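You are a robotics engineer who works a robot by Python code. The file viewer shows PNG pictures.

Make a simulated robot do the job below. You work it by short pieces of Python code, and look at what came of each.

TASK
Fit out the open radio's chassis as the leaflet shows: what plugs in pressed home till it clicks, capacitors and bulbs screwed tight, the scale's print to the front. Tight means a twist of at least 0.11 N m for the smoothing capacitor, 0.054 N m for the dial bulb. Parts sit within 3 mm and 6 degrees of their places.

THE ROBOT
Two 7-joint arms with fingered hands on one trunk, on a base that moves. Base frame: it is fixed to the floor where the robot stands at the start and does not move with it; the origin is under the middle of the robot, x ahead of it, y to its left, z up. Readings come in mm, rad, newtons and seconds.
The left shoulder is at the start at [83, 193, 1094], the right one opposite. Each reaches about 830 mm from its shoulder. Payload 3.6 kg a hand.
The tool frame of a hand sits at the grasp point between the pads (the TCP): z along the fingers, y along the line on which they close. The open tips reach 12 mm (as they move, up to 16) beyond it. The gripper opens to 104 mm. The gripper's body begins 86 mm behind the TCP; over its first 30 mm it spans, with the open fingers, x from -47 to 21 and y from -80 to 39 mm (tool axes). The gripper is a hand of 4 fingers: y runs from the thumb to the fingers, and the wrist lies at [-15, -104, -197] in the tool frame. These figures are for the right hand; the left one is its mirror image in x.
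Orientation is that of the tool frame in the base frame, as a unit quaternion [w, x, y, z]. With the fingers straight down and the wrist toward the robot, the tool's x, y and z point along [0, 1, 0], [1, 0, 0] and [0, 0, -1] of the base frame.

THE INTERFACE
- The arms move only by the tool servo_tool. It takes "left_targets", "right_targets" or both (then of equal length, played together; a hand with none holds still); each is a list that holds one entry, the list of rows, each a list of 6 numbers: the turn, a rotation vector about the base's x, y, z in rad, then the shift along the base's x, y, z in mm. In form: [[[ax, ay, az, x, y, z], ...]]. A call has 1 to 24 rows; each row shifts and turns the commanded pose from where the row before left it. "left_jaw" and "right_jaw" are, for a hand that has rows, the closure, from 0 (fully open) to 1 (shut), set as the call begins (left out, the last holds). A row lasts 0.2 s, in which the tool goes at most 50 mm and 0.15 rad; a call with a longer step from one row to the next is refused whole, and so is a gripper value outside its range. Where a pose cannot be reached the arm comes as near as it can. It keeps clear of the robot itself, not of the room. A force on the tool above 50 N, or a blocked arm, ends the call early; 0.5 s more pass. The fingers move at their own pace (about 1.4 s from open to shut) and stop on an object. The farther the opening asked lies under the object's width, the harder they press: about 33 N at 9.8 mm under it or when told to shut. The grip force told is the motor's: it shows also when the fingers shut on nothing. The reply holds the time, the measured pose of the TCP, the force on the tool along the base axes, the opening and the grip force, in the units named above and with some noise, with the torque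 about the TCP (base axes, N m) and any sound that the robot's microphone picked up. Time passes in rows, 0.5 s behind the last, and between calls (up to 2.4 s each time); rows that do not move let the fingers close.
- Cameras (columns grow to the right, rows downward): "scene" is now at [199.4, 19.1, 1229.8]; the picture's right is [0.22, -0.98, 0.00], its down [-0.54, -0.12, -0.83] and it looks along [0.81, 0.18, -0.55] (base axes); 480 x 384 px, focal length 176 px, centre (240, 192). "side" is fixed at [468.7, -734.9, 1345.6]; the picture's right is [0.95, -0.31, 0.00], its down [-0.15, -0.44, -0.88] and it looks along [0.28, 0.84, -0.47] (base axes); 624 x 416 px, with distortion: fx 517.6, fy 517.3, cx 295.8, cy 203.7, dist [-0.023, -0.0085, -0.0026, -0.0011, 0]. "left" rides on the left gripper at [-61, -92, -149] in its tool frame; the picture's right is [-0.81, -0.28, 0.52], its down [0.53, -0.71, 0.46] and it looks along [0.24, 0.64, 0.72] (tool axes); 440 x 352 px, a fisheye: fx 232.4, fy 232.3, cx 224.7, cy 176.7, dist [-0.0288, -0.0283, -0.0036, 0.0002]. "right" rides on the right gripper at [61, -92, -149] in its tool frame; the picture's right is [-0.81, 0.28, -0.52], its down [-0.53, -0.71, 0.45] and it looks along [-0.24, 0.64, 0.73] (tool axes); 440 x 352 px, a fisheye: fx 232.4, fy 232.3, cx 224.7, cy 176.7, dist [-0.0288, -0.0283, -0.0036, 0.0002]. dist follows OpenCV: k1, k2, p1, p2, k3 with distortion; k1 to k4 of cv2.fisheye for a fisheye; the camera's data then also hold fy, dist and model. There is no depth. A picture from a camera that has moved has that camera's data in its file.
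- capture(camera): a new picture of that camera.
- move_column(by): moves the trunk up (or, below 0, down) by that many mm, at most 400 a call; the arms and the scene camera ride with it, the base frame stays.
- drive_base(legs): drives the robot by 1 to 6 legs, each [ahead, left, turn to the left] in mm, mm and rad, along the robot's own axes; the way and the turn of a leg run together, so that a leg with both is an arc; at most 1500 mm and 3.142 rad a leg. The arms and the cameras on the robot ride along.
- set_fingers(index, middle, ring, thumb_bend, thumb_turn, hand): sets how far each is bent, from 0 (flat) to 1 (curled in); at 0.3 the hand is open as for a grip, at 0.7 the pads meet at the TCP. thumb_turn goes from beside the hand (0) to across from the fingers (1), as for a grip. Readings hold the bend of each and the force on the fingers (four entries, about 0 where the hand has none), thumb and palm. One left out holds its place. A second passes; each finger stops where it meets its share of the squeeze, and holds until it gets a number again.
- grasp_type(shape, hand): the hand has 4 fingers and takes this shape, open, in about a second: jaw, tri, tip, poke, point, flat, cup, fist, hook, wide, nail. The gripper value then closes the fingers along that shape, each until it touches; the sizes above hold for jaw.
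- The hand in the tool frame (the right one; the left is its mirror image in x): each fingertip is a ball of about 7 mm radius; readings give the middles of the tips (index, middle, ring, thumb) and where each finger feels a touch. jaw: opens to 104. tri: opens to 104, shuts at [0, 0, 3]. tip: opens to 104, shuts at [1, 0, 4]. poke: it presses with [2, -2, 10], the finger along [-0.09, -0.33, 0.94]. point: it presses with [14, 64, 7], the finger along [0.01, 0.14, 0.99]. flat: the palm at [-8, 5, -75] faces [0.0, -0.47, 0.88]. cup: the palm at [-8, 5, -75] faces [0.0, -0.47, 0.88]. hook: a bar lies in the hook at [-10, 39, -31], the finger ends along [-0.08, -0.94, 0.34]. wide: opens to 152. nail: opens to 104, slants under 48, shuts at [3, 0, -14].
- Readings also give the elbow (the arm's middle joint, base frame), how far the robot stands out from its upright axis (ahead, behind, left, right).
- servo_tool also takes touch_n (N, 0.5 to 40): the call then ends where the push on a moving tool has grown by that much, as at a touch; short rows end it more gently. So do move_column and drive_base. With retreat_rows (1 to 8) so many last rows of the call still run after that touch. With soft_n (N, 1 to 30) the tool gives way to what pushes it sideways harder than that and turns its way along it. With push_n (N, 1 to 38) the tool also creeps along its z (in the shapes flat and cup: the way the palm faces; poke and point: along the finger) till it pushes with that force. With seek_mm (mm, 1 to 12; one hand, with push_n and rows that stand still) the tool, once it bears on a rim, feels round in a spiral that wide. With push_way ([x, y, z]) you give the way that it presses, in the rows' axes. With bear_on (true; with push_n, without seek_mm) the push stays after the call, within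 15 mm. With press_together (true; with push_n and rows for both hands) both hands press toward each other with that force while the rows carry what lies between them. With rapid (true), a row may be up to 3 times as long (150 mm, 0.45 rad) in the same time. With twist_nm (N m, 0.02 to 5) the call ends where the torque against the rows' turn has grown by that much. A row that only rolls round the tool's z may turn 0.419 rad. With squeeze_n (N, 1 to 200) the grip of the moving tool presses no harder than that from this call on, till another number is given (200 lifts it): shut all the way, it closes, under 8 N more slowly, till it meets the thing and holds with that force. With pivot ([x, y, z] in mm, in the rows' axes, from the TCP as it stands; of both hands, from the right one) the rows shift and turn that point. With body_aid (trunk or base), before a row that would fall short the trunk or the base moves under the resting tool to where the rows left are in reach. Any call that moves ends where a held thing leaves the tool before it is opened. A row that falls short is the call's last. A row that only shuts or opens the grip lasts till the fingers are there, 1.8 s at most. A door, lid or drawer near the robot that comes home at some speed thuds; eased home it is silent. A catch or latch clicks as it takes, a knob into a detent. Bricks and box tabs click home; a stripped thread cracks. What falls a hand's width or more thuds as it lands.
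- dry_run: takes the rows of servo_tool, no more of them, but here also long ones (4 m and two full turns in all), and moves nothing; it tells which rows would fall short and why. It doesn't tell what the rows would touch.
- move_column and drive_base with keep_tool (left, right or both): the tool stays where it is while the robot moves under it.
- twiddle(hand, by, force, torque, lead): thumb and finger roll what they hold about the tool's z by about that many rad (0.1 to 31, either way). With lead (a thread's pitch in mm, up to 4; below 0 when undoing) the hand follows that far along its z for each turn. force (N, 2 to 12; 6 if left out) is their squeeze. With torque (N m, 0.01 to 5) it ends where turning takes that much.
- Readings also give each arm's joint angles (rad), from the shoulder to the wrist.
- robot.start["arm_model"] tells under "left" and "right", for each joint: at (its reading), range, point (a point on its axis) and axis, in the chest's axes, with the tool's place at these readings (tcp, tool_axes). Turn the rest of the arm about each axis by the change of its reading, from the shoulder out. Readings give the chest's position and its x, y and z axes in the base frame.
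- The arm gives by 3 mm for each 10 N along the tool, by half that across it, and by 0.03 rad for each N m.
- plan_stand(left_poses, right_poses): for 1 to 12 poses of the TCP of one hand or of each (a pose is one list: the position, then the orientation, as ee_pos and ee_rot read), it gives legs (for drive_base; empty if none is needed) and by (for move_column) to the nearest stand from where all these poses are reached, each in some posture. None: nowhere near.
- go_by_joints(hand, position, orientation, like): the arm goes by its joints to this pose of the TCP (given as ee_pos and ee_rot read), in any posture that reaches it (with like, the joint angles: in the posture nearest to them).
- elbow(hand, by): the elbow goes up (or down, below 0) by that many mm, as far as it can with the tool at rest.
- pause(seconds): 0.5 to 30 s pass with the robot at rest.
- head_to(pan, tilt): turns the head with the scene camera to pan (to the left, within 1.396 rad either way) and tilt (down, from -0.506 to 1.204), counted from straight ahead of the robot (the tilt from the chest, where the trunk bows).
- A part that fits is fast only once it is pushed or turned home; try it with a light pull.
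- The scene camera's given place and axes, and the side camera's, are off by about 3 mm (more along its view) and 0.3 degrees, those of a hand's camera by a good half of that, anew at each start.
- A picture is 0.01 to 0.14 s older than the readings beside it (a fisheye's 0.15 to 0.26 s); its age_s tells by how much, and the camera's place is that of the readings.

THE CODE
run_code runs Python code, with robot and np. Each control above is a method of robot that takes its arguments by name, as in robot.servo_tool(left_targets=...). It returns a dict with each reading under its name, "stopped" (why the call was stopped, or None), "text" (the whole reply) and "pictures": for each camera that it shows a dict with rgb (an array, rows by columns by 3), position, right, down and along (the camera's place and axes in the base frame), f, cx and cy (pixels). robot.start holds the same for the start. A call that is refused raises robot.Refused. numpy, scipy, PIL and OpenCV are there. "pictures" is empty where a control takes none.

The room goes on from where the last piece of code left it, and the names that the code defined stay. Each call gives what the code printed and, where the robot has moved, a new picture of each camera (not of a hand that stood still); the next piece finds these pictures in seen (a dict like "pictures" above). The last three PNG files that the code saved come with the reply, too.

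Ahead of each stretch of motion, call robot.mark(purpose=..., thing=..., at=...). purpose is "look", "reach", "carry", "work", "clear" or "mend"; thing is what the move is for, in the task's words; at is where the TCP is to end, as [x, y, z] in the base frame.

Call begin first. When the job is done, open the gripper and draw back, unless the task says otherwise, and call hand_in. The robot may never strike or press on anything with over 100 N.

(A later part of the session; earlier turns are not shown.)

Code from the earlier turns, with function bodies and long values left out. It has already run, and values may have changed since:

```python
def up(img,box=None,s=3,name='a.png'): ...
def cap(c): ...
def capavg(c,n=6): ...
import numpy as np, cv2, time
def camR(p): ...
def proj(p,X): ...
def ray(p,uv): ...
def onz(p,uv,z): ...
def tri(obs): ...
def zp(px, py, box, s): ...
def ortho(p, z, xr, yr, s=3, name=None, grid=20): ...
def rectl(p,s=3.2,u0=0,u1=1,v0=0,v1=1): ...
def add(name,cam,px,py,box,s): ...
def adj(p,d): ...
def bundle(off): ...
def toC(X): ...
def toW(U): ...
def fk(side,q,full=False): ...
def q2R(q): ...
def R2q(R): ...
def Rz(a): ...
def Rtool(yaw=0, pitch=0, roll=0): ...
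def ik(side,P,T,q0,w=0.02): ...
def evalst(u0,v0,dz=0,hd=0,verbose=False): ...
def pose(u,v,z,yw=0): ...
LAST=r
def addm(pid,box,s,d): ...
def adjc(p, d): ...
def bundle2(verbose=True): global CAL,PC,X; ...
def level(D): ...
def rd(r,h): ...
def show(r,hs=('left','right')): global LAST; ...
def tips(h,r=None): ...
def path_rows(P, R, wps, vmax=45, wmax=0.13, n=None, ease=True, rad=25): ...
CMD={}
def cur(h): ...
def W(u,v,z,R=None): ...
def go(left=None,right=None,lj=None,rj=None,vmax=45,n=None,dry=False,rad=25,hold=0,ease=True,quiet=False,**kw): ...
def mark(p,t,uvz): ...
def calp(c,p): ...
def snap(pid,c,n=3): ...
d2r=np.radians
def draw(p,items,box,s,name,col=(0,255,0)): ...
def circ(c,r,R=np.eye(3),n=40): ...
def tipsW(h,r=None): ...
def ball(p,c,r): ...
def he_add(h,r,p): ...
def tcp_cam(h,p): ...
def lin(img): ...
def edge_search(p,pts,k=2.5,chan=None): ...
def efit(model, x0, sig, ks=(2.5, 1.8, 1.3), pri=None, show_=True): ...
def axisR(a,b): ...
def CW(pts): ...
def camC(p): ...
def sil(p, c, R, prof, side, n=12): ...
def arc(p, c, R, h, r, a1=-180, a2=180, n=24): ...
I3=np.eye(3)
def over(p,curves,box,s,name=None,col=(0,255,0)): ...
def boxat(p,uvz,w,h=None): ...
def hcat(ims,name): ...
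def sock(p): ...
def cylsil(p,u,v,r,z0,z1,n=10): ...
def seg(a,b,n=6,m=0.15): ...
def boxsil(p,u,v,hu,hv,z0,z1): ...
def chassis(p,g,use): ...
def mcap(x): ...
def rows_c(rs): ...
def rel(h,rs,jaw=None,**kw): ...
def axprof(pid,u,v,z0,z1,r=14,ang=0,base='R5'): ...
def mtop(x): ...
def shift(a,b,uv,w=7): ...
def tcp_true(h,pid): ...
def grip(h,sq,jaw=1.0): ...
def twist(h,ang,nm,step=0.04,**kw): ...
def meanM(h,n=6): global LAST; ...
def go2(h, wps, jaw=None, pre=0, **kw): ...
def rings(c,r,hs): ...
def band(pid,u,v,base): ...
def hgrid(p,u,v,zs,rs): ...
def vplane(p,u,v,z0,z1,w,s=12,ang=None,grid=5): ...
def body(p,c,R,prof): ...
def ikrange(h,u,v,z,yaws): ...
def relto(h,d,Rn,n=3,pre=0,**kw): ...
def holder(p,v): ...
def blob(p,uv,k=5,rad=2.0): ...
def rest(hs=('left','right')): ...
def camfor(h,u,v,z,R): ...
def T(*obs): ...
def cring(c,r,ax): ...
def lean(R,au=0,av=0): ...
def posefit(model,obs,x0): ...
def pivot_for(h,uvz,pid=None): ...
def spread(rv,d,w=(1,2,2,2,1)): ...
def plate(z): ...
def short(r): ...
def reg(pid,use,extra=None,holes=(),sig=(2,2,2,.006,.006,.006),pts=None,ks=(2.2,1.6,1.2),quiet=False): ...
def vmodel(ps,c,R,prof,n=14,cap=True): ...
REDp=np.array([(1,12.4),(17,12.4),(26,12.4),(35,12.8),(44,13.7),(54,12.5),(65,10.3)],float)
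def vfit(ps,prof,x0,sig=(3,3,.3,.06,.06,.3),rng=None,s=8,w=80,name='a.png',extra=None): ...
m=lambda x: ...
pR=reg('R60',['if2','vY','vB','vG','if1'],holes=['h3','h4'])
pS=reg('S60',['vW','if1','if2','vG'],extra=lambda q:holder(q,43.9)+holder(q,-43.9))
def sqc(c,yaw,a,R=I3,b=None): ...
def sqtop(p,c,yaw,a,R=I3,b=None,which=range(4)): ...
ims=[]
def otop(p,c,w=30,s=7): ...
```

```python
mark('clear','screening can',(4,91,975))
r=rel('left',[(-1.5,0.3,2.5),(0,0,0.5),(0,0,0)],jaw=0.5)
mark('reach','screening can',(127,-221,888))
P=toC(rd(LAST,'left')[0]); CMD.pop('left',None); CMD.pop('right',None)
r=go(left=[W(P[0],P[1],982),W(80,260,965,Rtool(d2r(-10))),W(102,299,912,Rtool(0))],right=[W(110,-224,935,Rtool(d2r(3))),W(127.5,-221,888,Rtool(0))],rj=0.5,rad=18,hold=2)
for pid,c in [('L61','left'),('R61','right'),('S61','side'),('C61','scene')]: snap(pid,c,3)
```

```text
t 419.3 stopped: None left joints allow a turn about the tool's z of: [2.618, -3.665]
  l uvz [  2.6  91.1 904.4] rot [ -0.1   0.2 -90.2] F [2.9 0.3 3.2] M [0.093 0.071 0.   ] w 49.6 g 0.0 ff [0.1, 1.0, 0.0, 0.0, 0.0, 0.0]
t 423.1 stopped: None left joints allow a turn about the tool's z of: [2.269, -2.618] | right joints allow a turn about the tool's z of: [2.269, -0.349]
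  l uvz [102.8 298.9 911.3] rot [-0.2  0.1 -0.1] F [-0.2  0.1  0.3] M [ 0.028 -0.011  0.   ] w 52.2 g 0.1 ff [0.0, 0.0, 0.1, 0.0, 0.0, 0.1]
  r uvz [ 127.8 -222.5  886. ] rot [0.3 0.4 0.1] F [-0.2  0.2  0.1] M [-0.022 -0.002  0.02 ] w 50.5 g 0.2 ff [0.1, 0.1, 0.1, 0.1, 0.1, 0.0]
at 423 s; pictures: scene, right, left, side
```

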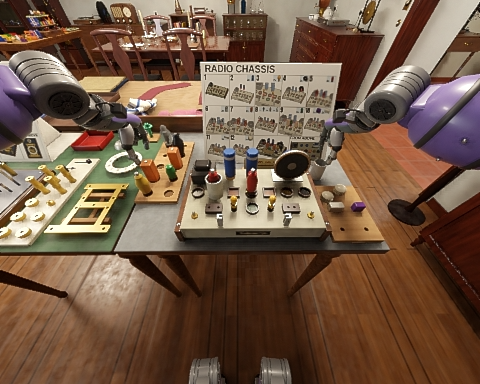

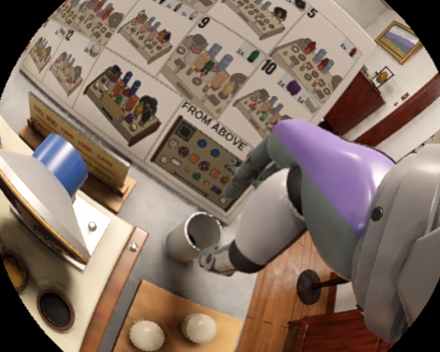

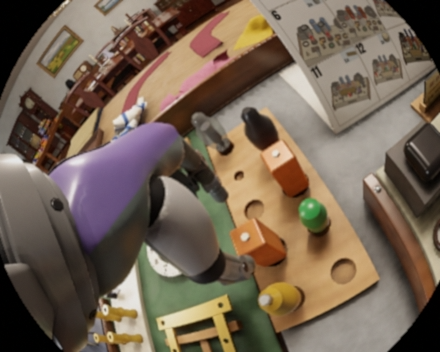

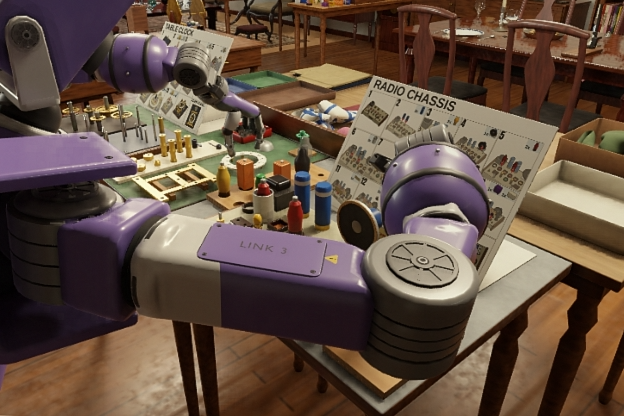

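```python
snap('R61','right',6); p=PC['R61']
m1=lambda y:[(p,arc(p,np.r_[y[:2],856.],I3,0,y[2],-180,180,30))]
y=efit(m1,[127,-221.4,16.9],[3,3,.3],ks=(3.5,2.5,1.5)); CAN2=y
print(tcp_true('right','R61'))
a=over(p,m1(y),boxat(p,(127,-221,856),70),7)
b=cv2.resize(p['rgb'][60:225,75:265],None,fx=6,fy=6,interpolation=cv2.INTER_CUBIC)
hcat([a,b],'a.png')
up(p['rgb'],(10,80,150,270),6,'b.png')
pS=reg('S61',['vW','if1','vG'],extra=lambda q:holder(q,43.9)+[(q,sil(q,np.array([0,0,856.5]),I3,REDp[1:],s,12)) for s in (1,-1)])
hcat([vplane(pS,0,92,835,950,30,s=8),vplane(PC['C61'],0,92,835,950,30,s=8)],'c.png')
```

```text
fit [ 126.54 -222.41   17.37] sd [0.21 0.21 0.15] medres 0.1412143216232702
(array([ 126.484, -222.027,  888.345]), array([0.231, 0.207, 0.253]))
reg S61 [-0.19  0.35 -0.46 -0.07 -0.02  0.03] holes []
at 423 s; pictures: a.png, b.png, c.png
```

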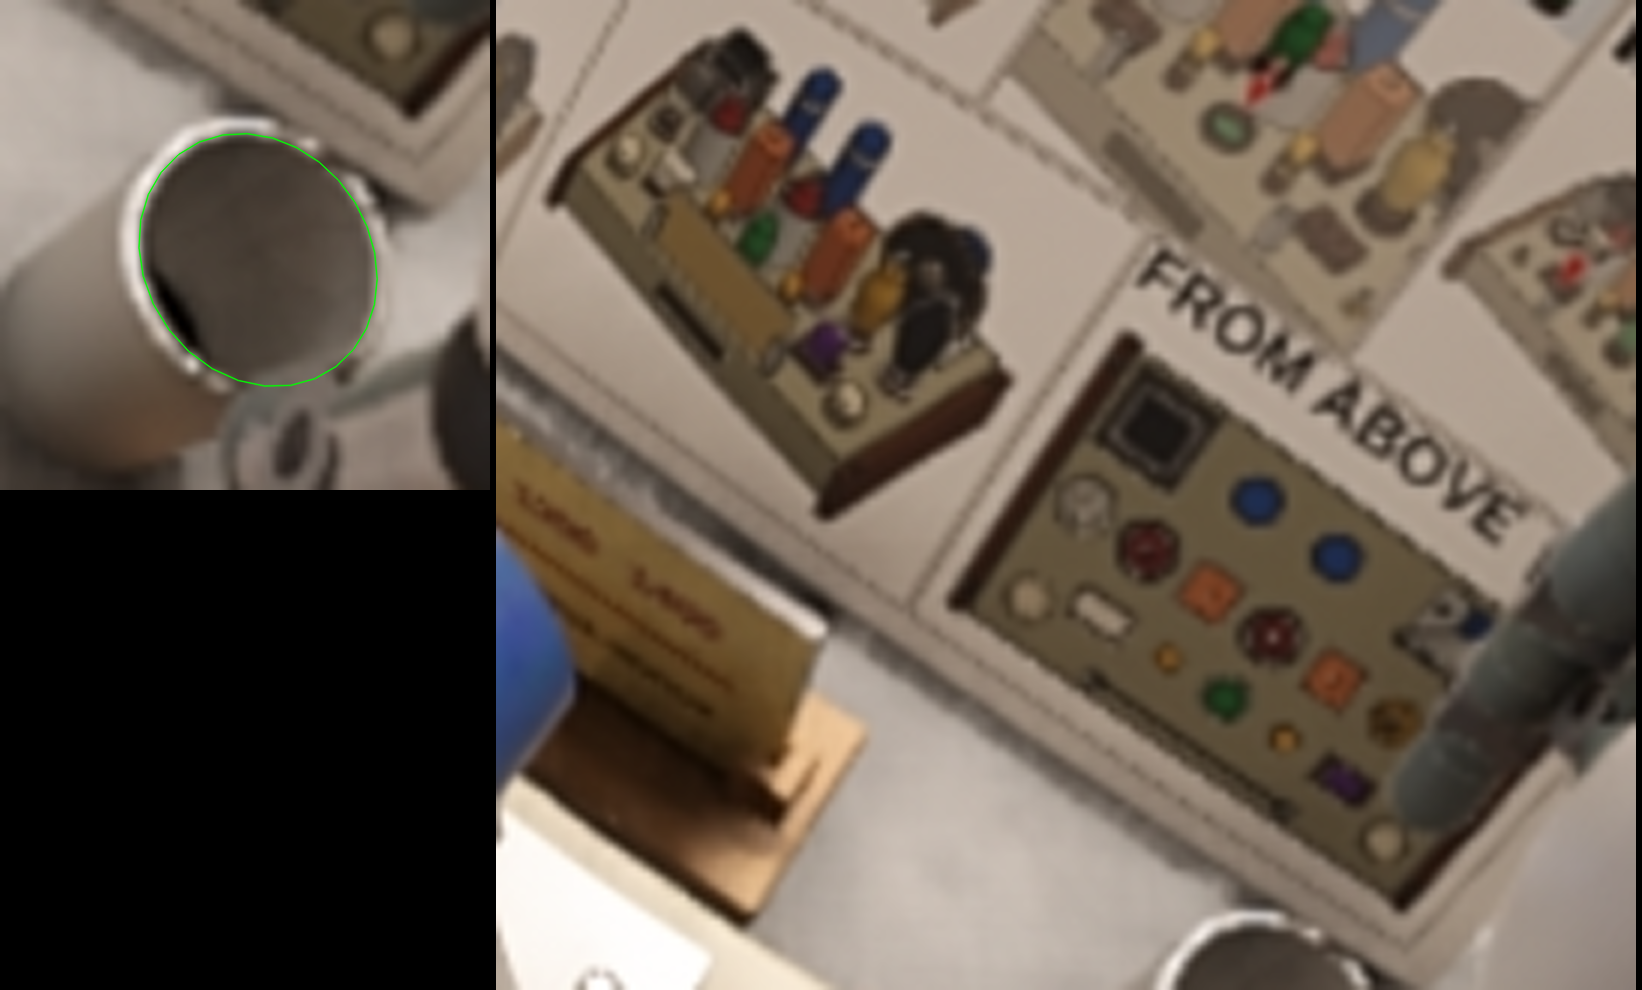

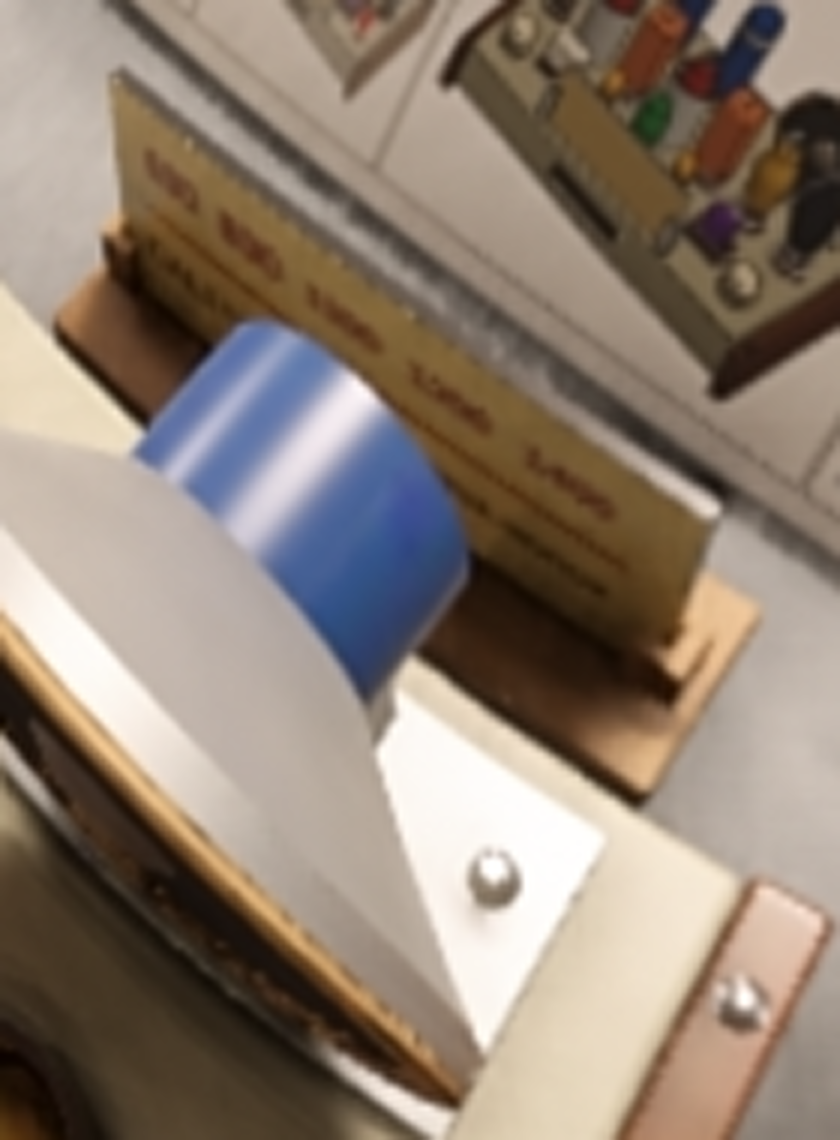

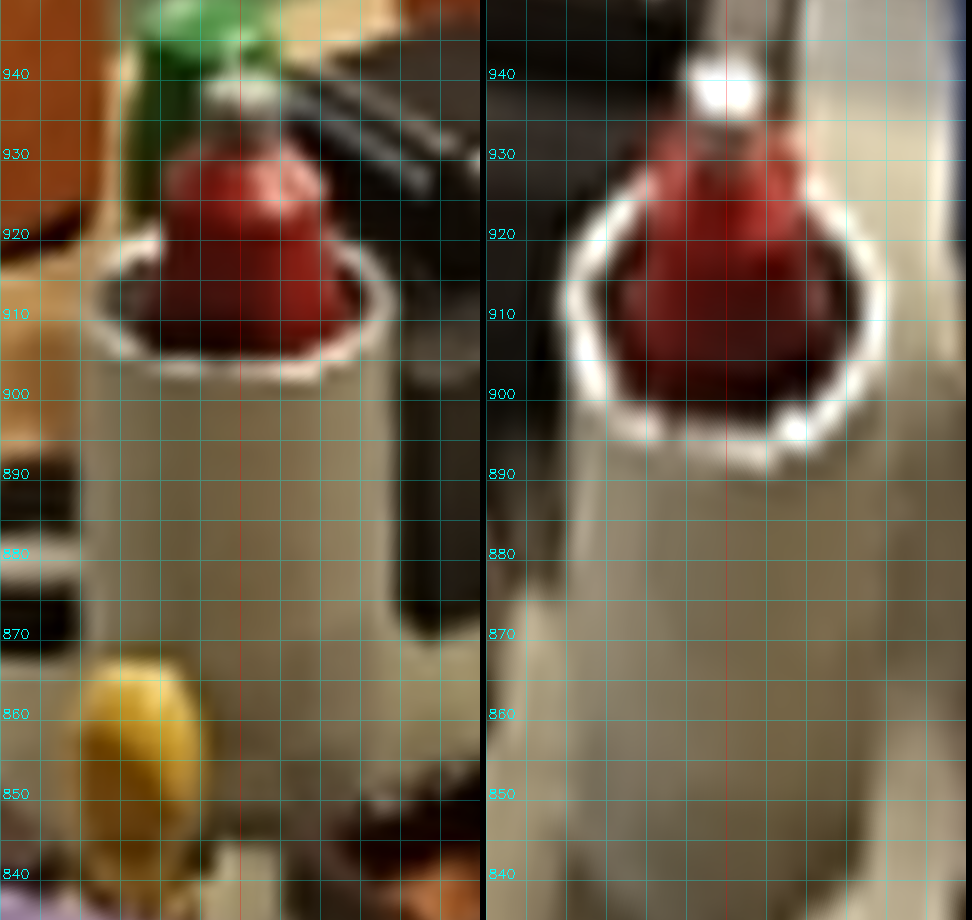

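```python
CMD.pop('right',None)
r=rel('right',[(0,0,-8),(0,0,-14),(0,0,-8),(0,0,-3)])
if not short(r): r=grip('right',14)
```

```text
t 424.3 stopped: None right joints allow a turn about the tool's z of: [2.269, -0.349]
  r uvz [ 127.7 -222.9  853.9] rot [0.3 0.4 0.1] F [-0.   0.2 -0.1] M [-0.009  0.004  0.01 ] w 50.5 g 0.0 ff [0.0, 0.0, 0.1, 0.1, 0.0, 0.0]
t 425.8 stopped: None right joints allow a turn about the tool's z of: [2.269, -0.349]
  r uvz [ 127.7 -223.   853.9] rot [0.3 0.4 0.1] F [-0.8  1.3 -0.2] M [-0.017 -0.015 -0.03 ] w 33.4 g 14.0 ff [12.2, 0.0, 0.0, 0.0, 12.2, 0.1]
  tips [[1.2, 23.4, 2.9], [-8.0, -3.8, -52.1], [-24.6, -7.0, -59.6], [-0.3, -24.3, 3.0]] bend [0.58, 0.96, 0.98, 0.57, 1.0] q [1.936, 0.976, -1.408, 1.705, -2.14, 1.101, -2.32] elbow [-213. -406. 1058.]
  touch [[1.5, 17.4, 4.4], None, None, [0.1, -19.5, 3.1]] meanF [-0.06 -0.03 -0.09]
at 426 s; pictures: scene, right, side
```

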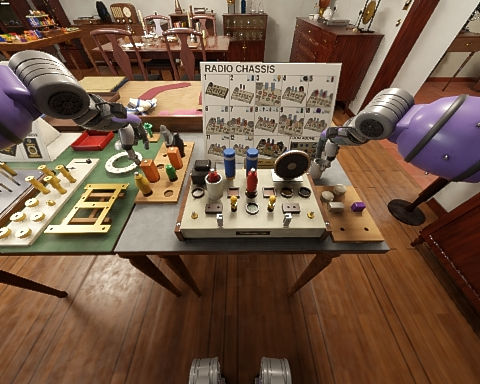

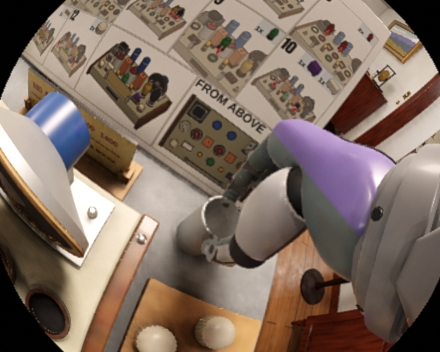

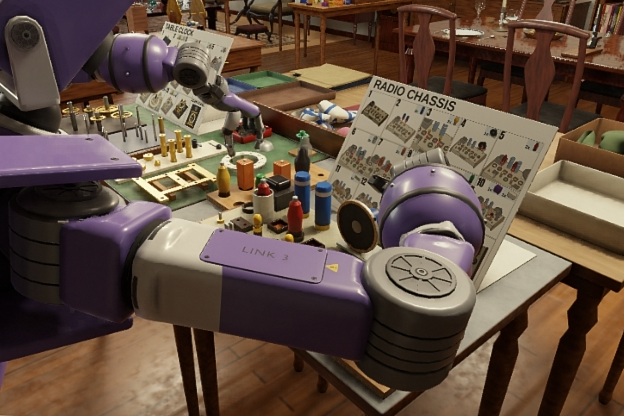

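```python
mark('carry','screening can',(0.5,-1.2,999))
P=toC(rd(LAST,'right')[0]); CMD.pop('right',None)
r=go2('right',[W(P[0],P[1],1000),W(30,-120,1028,Rtool(d2r(-15))),W(0.5,-1.2,1022,Rtool(d2r(-32))),W(0.5,-1.2,999)],rad=18,hold=2)
tips('right')
for pid,c in [('R62','right'),('S62','side'),('C62','scene')]: snap(pid,c,3)
pR=reg('R62',['if2','vY','vB','vG'],holes=['h3','h4'],extra=lambda q:holder(q,-43.9))
print(tcp_true('right','R62'))
hcat([vplane(p,0,0,900,1020,30,s=7) for p in [pR,PC['S62'],PC['C62']]],'a.png')
```

```text
t 428.7 stopped: None right joints allow a turn about the tool's z of: [4.538, -1.571]
  r uvz [ -0.7  -0.4 999.7] rot [ -0.4  -0.1 -31.8] F [-0.   0.2 -0.6] M [0.004 0.009 0.02 ] w 33.0 g 13.8 ff [12.3, 0.1, 0.1, 0.1, 12.2, 0.0]
  tips [[1.2, 23.4, 2.9], [-8.9, -1.5, -59.8], [-24.8, -4.3, -66.4], [1.6, -23.5, 3.1]] bend [0.58, 1.0, 1.0, 0.57, 1.0] q [2.574, 0.351, -1.676, 1.948, -1.744, 1.806, -1.075] elbow [-127. -240. 1211.]
reg R62 [-0.86  0.42  1.75  0.07  0.06 -0.18] holes [0.6 0.4]
(array([  0.234,  -0.164, 997.912]), array([ -0.27 ,  -0.244, -31.971]))
at 429 s; pictures: scene, right, side, a.png
```

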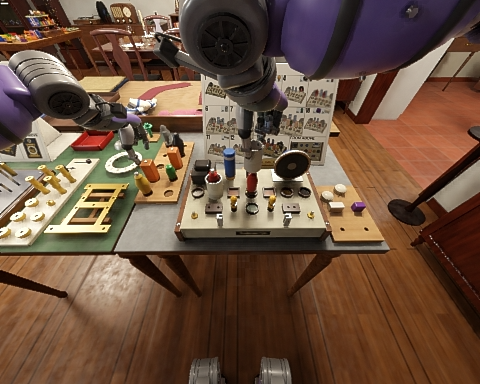

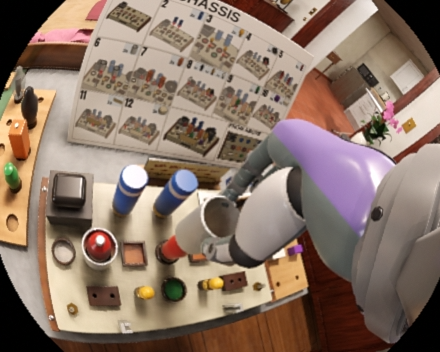

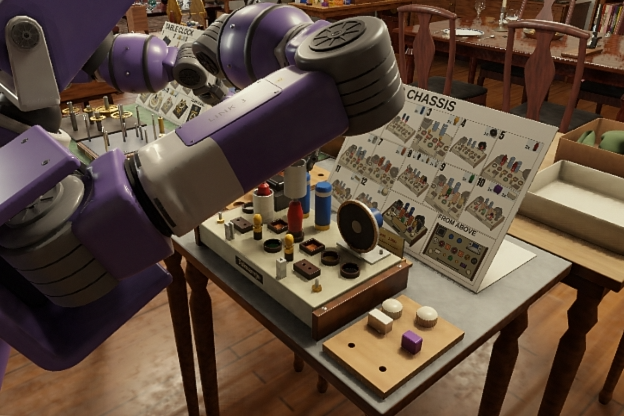

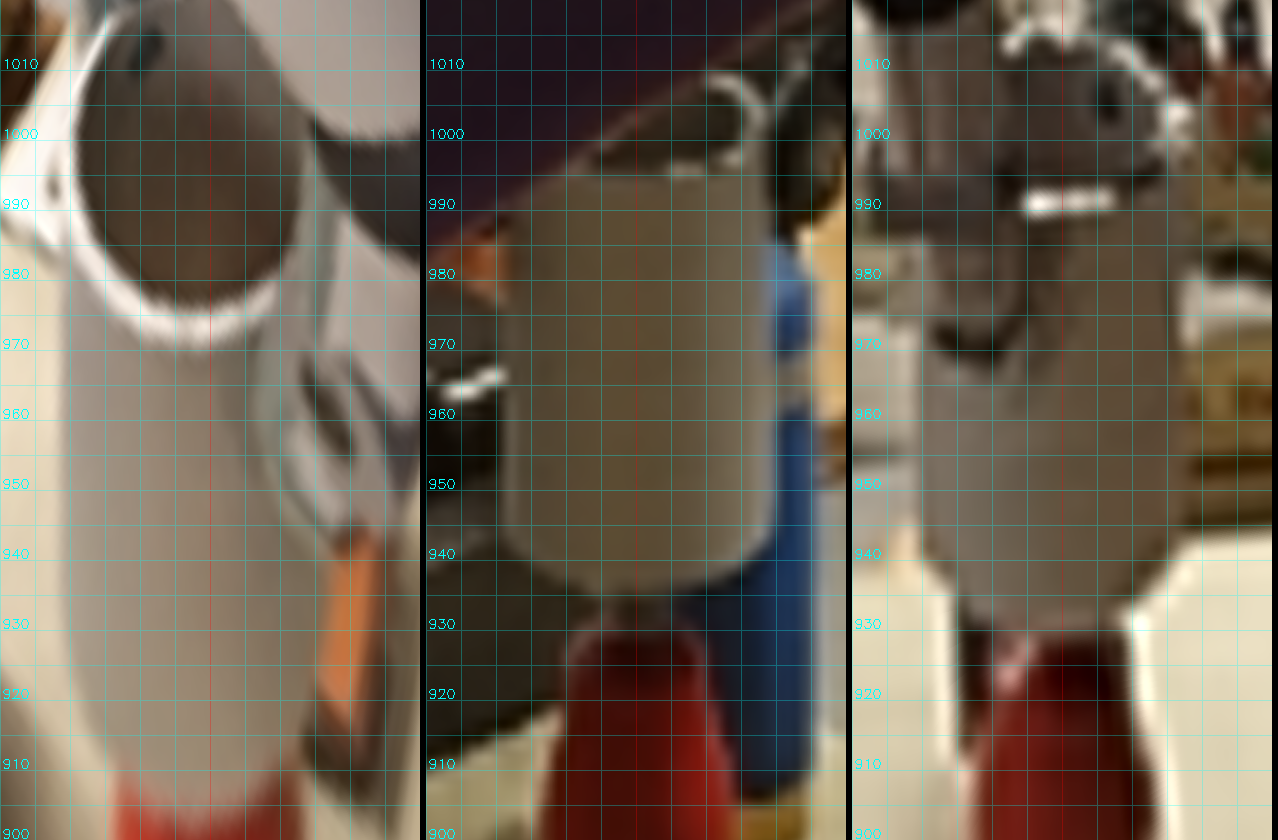

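```python
mark('carry','screening can',(-2,-1.5,910))
r=rel('right',[(-1.5,-1.1,-3),(0,0,-10),(0,0,-15),(0,0,-16),(0,0,-16),(0,0,-11),(0,0,-5),(0,0,0),(0,0,0)])
for pid,c in [('R63','right'),('S63','side'),('C63','scene')]: snap(pid,c,3)
pR=reg('R63',['if1','vW','vG'],holes=['h1','h2'],extra=lambda q:holder(q,-43.9)); pS=reg('S63',['if2','vY','vB','vG'],extra=lambda q:holder(q,43.9)+holder(q,-43.9))
print(tcp_true('right','R63'))
hcat([vplane(p,0,0,835,950,30,s=8) for p in [pR,pS,PC['C63']]],'a.png')
```

```text
t 430.6 stopped: None right joints allow a turn about the tool's z of: [4.538, -1.571]
  r uvz [ -0.5  -1.5 923.1] rot [ -0.4  -0.2 -32.3] F [-0.1 -0.2 -0.1] M [0.007 0.019 0.   ] w 33.0 g 13.6 ff [12.2, 0.1, 0.0, 0.1, 12.2, 0.0]
   meanF [ 0.08  0.23 -0.53]
reg R63 [-0.9   1.29  2.56  0.11  0.14  0.06] holes [0.2 0.3]
reg S63 [-0.1  -1.01  5.08  0.06 -0.01 -0.02] holes []
(array([ -0.688,  -0.967, 920.87 ]), array([ -0.272,  -0.128, -32.223]))
at 431 s; pictures: scene, right, side, a.png
```

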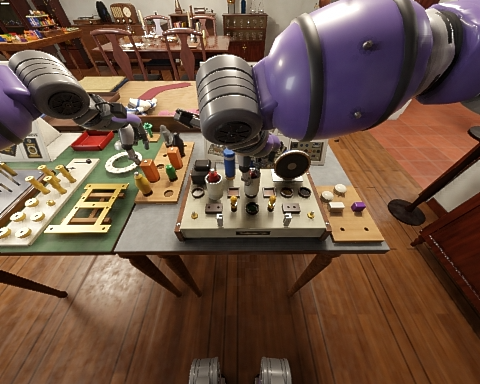

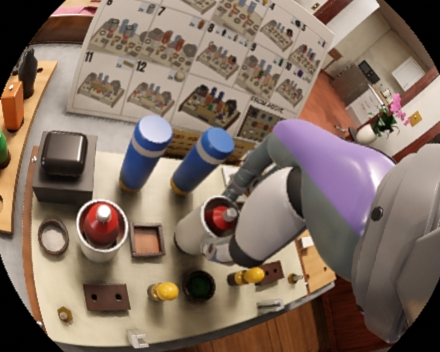

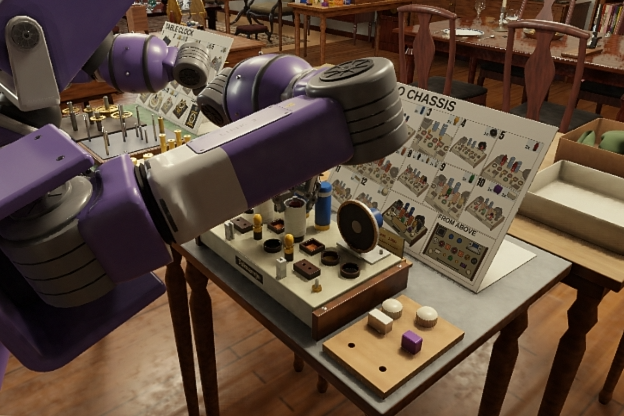

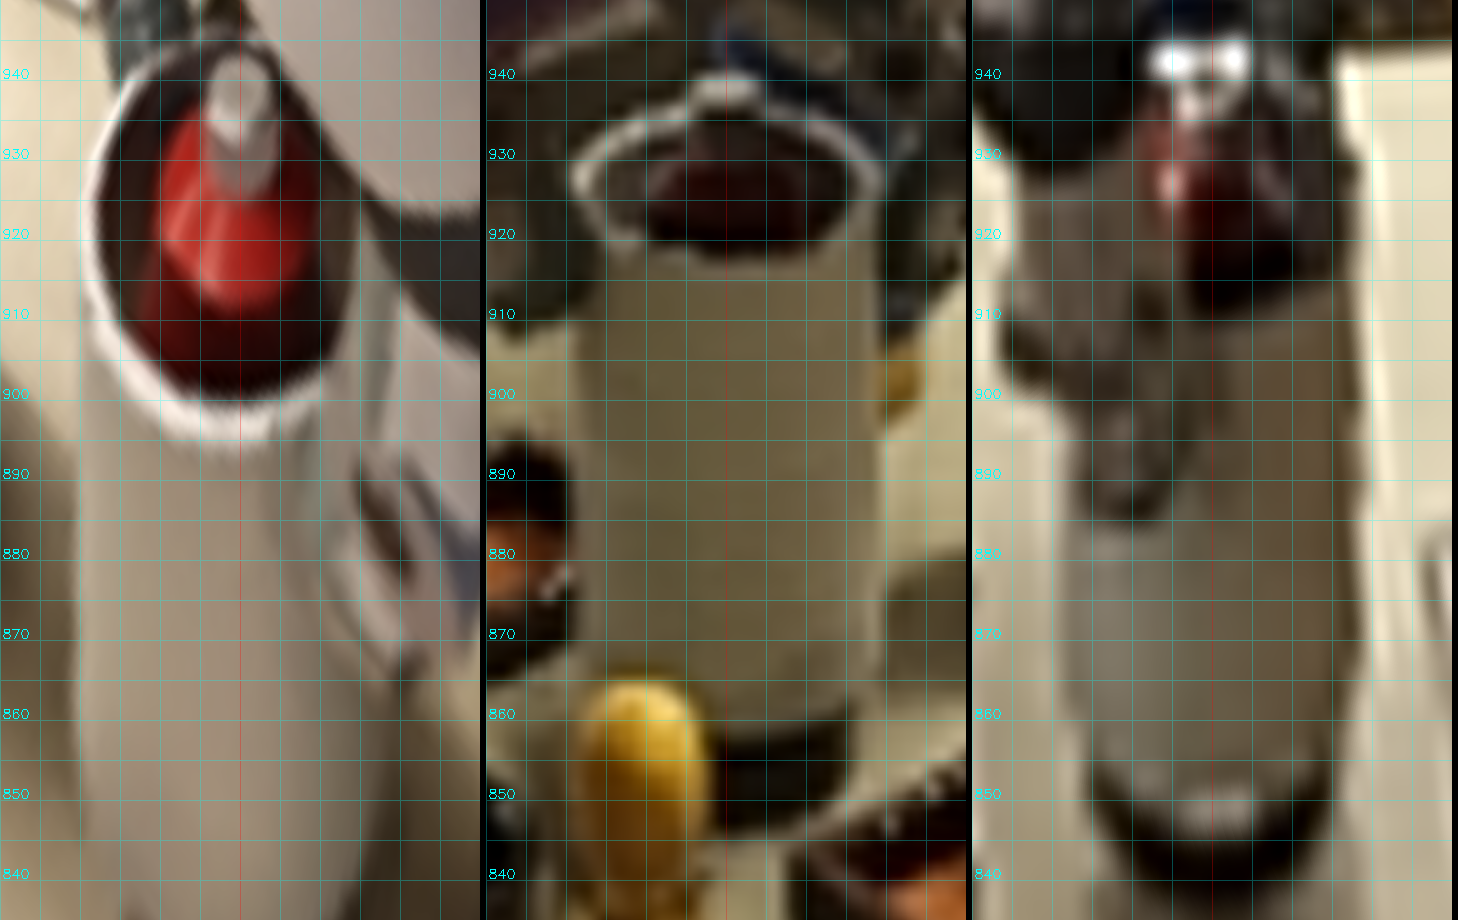

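```python
mark('work','screening can',(-1.2,-1.8,909))
r=rel('right',[(-0.7,-0.3,-1.5)]+[(0,0,-2)]*8,touch_n=5); tips('right')
```

```text
t 433.2 stopped: stopped in row 9 (right hand): the force on the tool changed by as much as was asked; the commanded pose now lies on the row's line, as far along as the tool got right joints allow a turn about the tool's z of: [4.538, -1.571] | stopped in row 9 (right hand): the force on the tool changed by as much as was asked; the commanded pose now lies on the row's line, as far along as the tool got
  r uvz [ -1.5  -2.5 909.1] rot [ -0.4  -0.2 -32.3] F [-0.6  0.4  1.7] M [0.056 0.032 0.03 ] w 33.0 g 14.1 ff [13.2, 0.1, 0.1, 0.1, 12.9, 0.0]
  tips [[1.2, 23.4, 2.9], [-8.9, -1.5, -59.8], [-24.8, -4.3, -66.4], [1.6, -23.5, 3.1]] bend [0.58, 1.0, 1.0, 0.57, 1.0] q [2.449, 0.333, -1.815, 2.016, -1.895, 1.717, -0.935] elbow [-112. -239. 1170.]
at 433 s; pictures: scene, right, side
```

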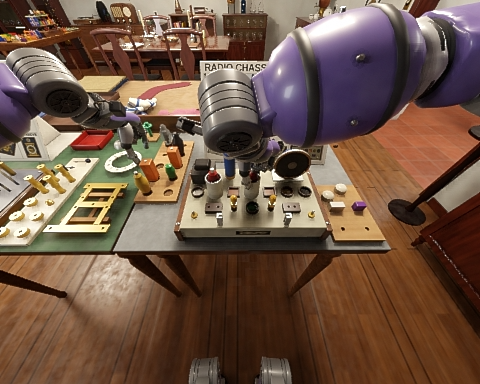

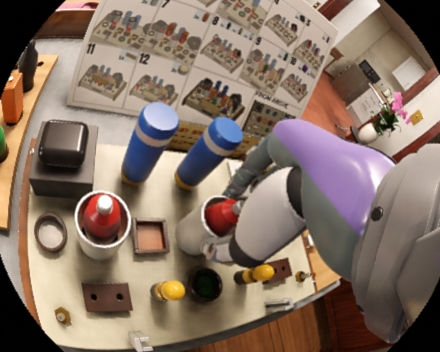

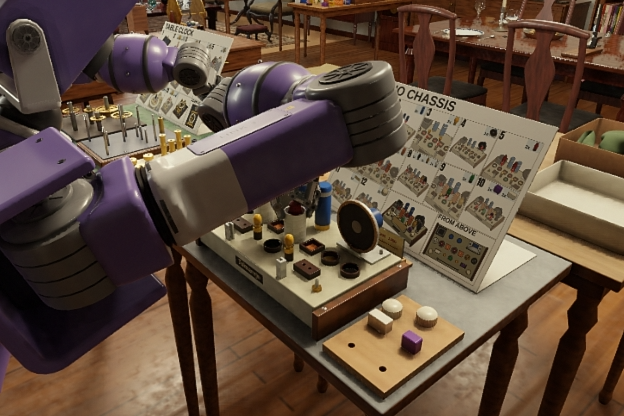

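```python
mark('clear','screening can',(-30,-246,956))
P=toC(rd(LAST,'right')[0]); CMD.pop('right',None)
r=go2('right',[W(P[0],P[1],990),W(-30,-130,990,Rtool(d2r(0))),W(-30,-246,956,Rtool(d2r(28)))],jaw=0.5,pre=2,rad=20,hold=1)
for pid,c in [('R64','right'),('S64','side'),('L64','left')]: snap(pid,c,3)
pR=reg('R64',['if2','vY','vB','vG'],holes=['h3','h4']); pS=reg('S64',['vW','if1','if2','vG'],extra=lambda q:holder(q,43.9)+holder(q,-43.9))
p=PC['L64']
print(tcp_true('left','L64'),toC(rd(LAST,'left')[0]))
m=lambda x:sqtop(p,(x[0],x[1],877.5),x[2],x[3])
x=efit(m,[101,299,0,14],[3,3,.05,.5]); print(np.degrees(x[2]))
hcat([vplane(q,0,0,835,950,30,s=6) for q in [pR,pS]]+[over(p,m(x),boxat(p,(101,299,870),70),8),otop(p,(101,299,877.5))],'a.png')
```

```text
t 437.4 stopped: None right joints allow a turn about the tool's z of: [5.934, 0.0]
  r uvz [ -30.7 -245.5  955. ] rot [ 0.3 -0.2 28.4] F [ 0.4  0.6 -0.8] M [-0.006  0.013  0.   ] w 50.9 g 0.1 ff [0.0, 0.1, 0.0, 0.1, 0.1, 0.0]
reg R64 [-2.34 -2.67  3.12  0.26 -0.1  -0.5 ] holes [0.  0.1]
reg S64 [-0.37 -0.16  3.3  -0.01 -0.04 -0.09] holes []
(array([102.171, 298.664, 909.931]), array([-0.075,  0.157, -0.039])) [102.787 298.872 911.4  ]
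fit [101.17 299.7   -0.01  13.87] sd [0.26 0.18 0.02 0.15] medres 0.16419035899642578
-0.2986254942662314
at 437 s; pictures: scene, right, side, a.png
```

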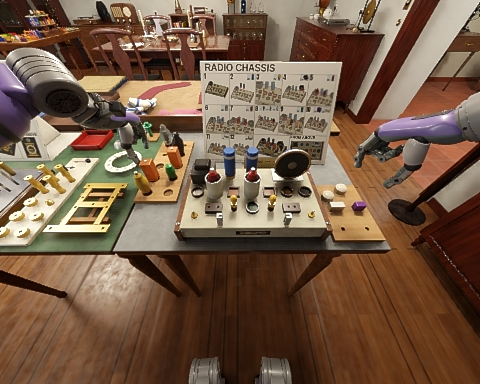

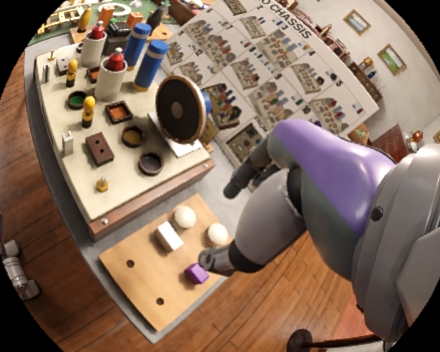

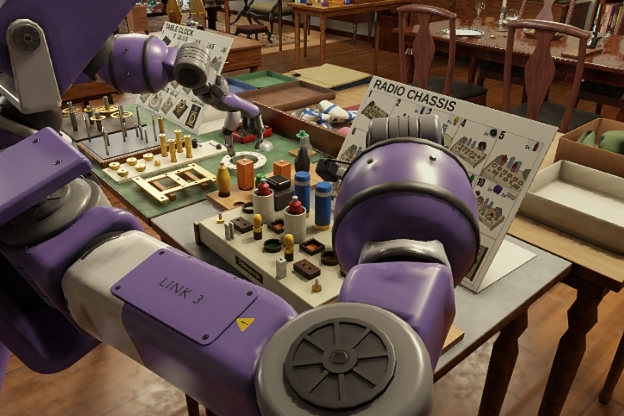

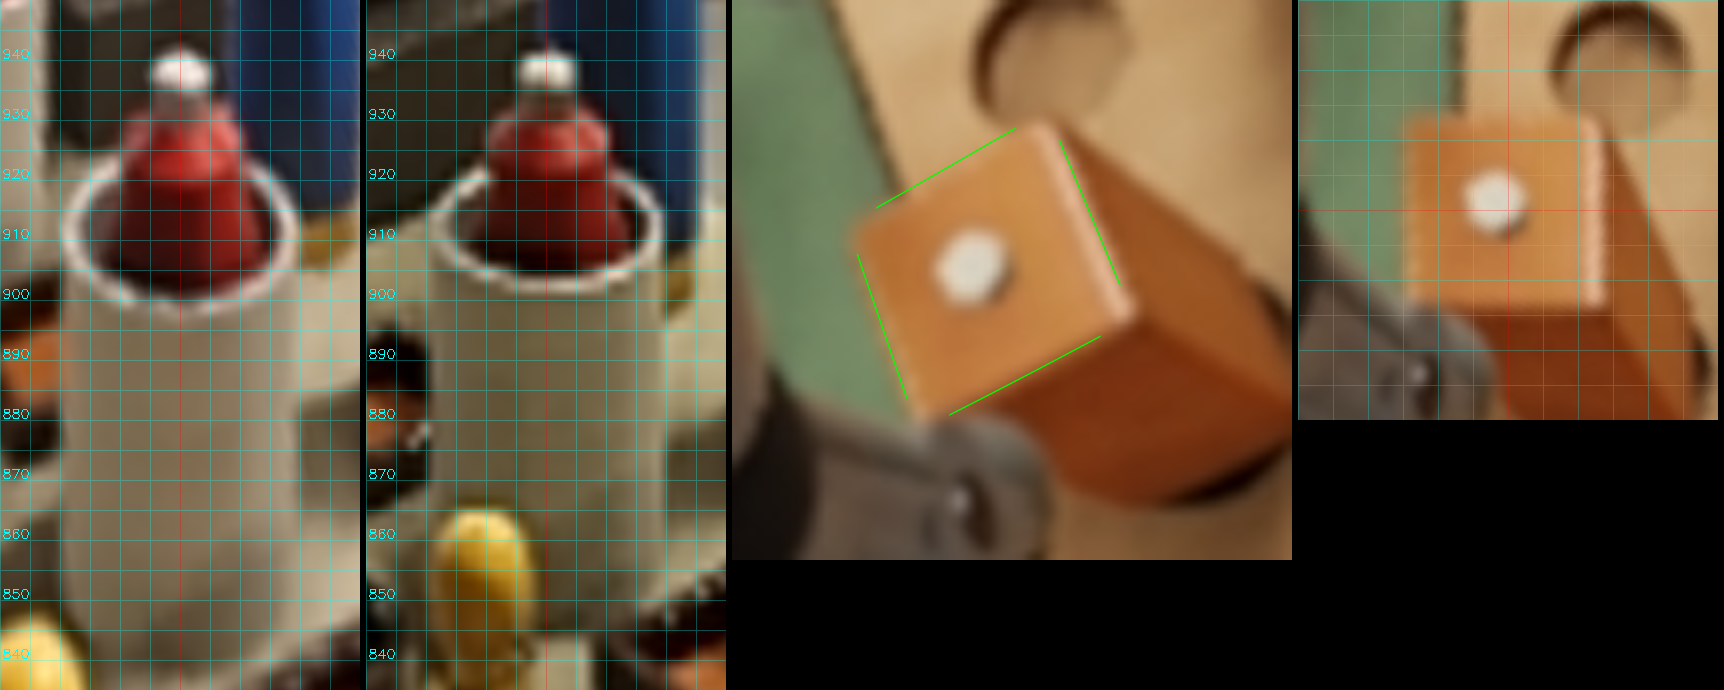

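```python
mark('reach','IF can',(103,300.4,873))
CMD.pop('left',None)
r=rel('left',[(0.5,1.5,-8),(0,0,-16),(0,0,-10),(0,0,-4)],jaw=0.6)
if not short(r): r=grip('left',18)
```

```text
t 438.7 stopped: None left joints allow a turn about the tool's z of: [2.269, -2.793]
  l uvz [102.8 299.8 872.2] rot [-0.1  0.1 -0.2] F [-0.6 -0.2  0.6] M [ 0.009 -0.004 -0.03 ] w 41.2 g 0.1 ff [0.0, 0.0, 0.0, 0.0, 0.0, 0.0]
t 440.2 stopped: None left joints allow a turn about the tool's z of: [2.269, -2.793]
  l uvz [102.8 300.  871.9] rot [-0.1  0.1 -0.2] F [ 0.9  0.3 -0.3] M [ 0.008 -0.035  0.   ] w 25.9 g 18.3 ff [16.2, 0.1, 0.0, 0.0, 16.3, 0.0]
  tips [[-2.4, 20.0, 4.5], [8.9, -4.3, -52.3], [24.7, -7.2, -59.9], [0.2, -19.9, 3.0]] bend [0.6, 0.96, 0.98, 0.61, 1.0] q [2.213, 1.098, -1.709, 1.831, 1.089, -1.03, 0.892] elbow [-233.  485. 1095.]
  touch [[-2.0, 15.9, 4.2], None, None, [-0.2, -13.5, 3.3]] meanF [-0.04  0.1   0.01]
at 440 s; pictures: scene, left, side
```

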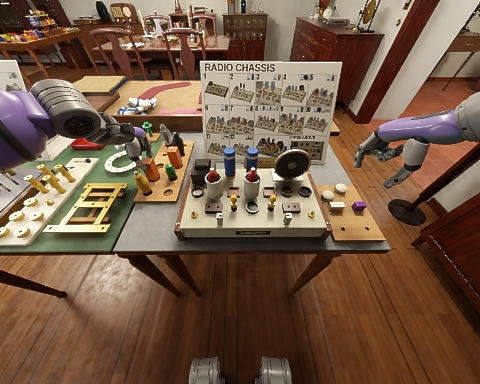

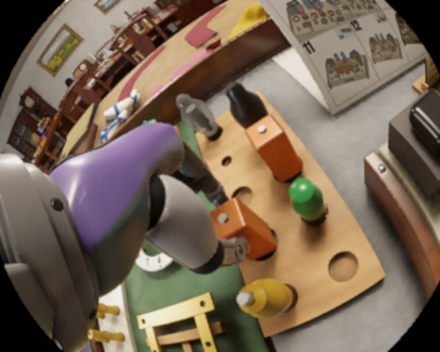

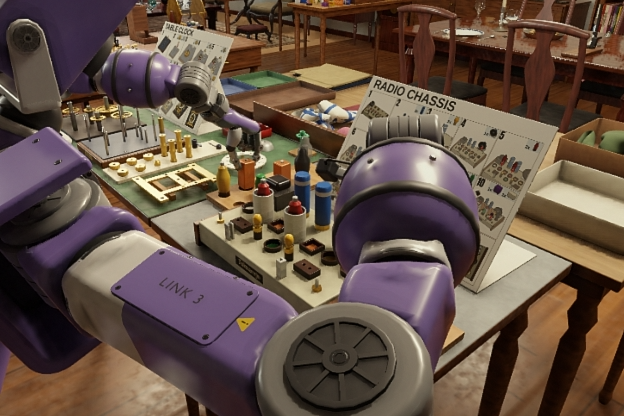

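```python
mark('carry','IF can',(0,47,985))
P=toC(rd(LAST,'left')[0]); CMD.pop('left',None)
r=go2('left',[W(P[0],P[1],975),W(20,150,1022,Rtool(0)),W(-0.5,47,1024),W(-0.5,47,982)],rad=16,hold=2)
tips('left')
for pid,c in [('L65','left'),('R65','right'),('S65','side')]: snap(pid,c,3)
pL=reg('L65',['if2','vG','vY','vB'],holes=['h1','h2','h3','h4'],extra=lambda q:holder(q,43.9)+holder(q,-43.9)); pR=reg('R65',['if2','vY','vB','vG'],holes=['h3','h4']); pS=reg('S65',['vW','if2','vG'],extra=lambda q:holder(q,43.9)+holder(q,-43.9))
print(tcp_true('left','L65'))
hcat([vplane(p,0,46,880,1010,30,s=7) for p in [pL,pS,pR]],'a.png')
hcat([cv2.resize(p['rgb'][b[1]:b[3],b[0]:b[2]],None,fx=6,fy=6,interpolation=cv2.INTER_CUBIC) for p in [pL,pS,pR] for b in [boxat(p,(0,46,925),100,120)]],'b.png')
```

```text
t 443.1 stopped: None left joints allow a turn about the tool's z of: [4.014, -2.269]
  l uvz [  1.   47.5 982.9] rot [-0.1  0.1 -0.2] F [-0.3  0.  -1.8] M [ 0.032 -0.002 -0.01 ] w 25.7 g 17.8 ff [16.2, 0.2, 0.0, 0.0, 16.3, 0.0]
  tips [[-2.4, 20.0, 4.5], [8.6, -2.5, -59.0], [25.7, -4.2, -65.8], [-3.0, -19.2, 2.7]] bend [0.6, 1.0, 1.0, 0.61, 1.0] q [2.487, 0.518, -1.613, 2.093, 1.241, -1.539, 1.59] elbow [-131.  351. 1183.]
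reg L65 [ 0.58 -0.88  1.7   0.11  0.19  0.19] holes [0.4 0.3 0.2 0.4]
reg R65 [-0.47  0.73  1.15  0.01  0.23 -0.05] holes [0.2 0.4]
reg S65 [-0.17 -0.03  1.37 -0.02 -0.03 -0.11] holes []
(array([  0.2  ,  47.26 , 981.859]), array([-0.111,  0.031,  0.157]))
at 443 s; pictures: scene, left, side, a.png, b.png
```

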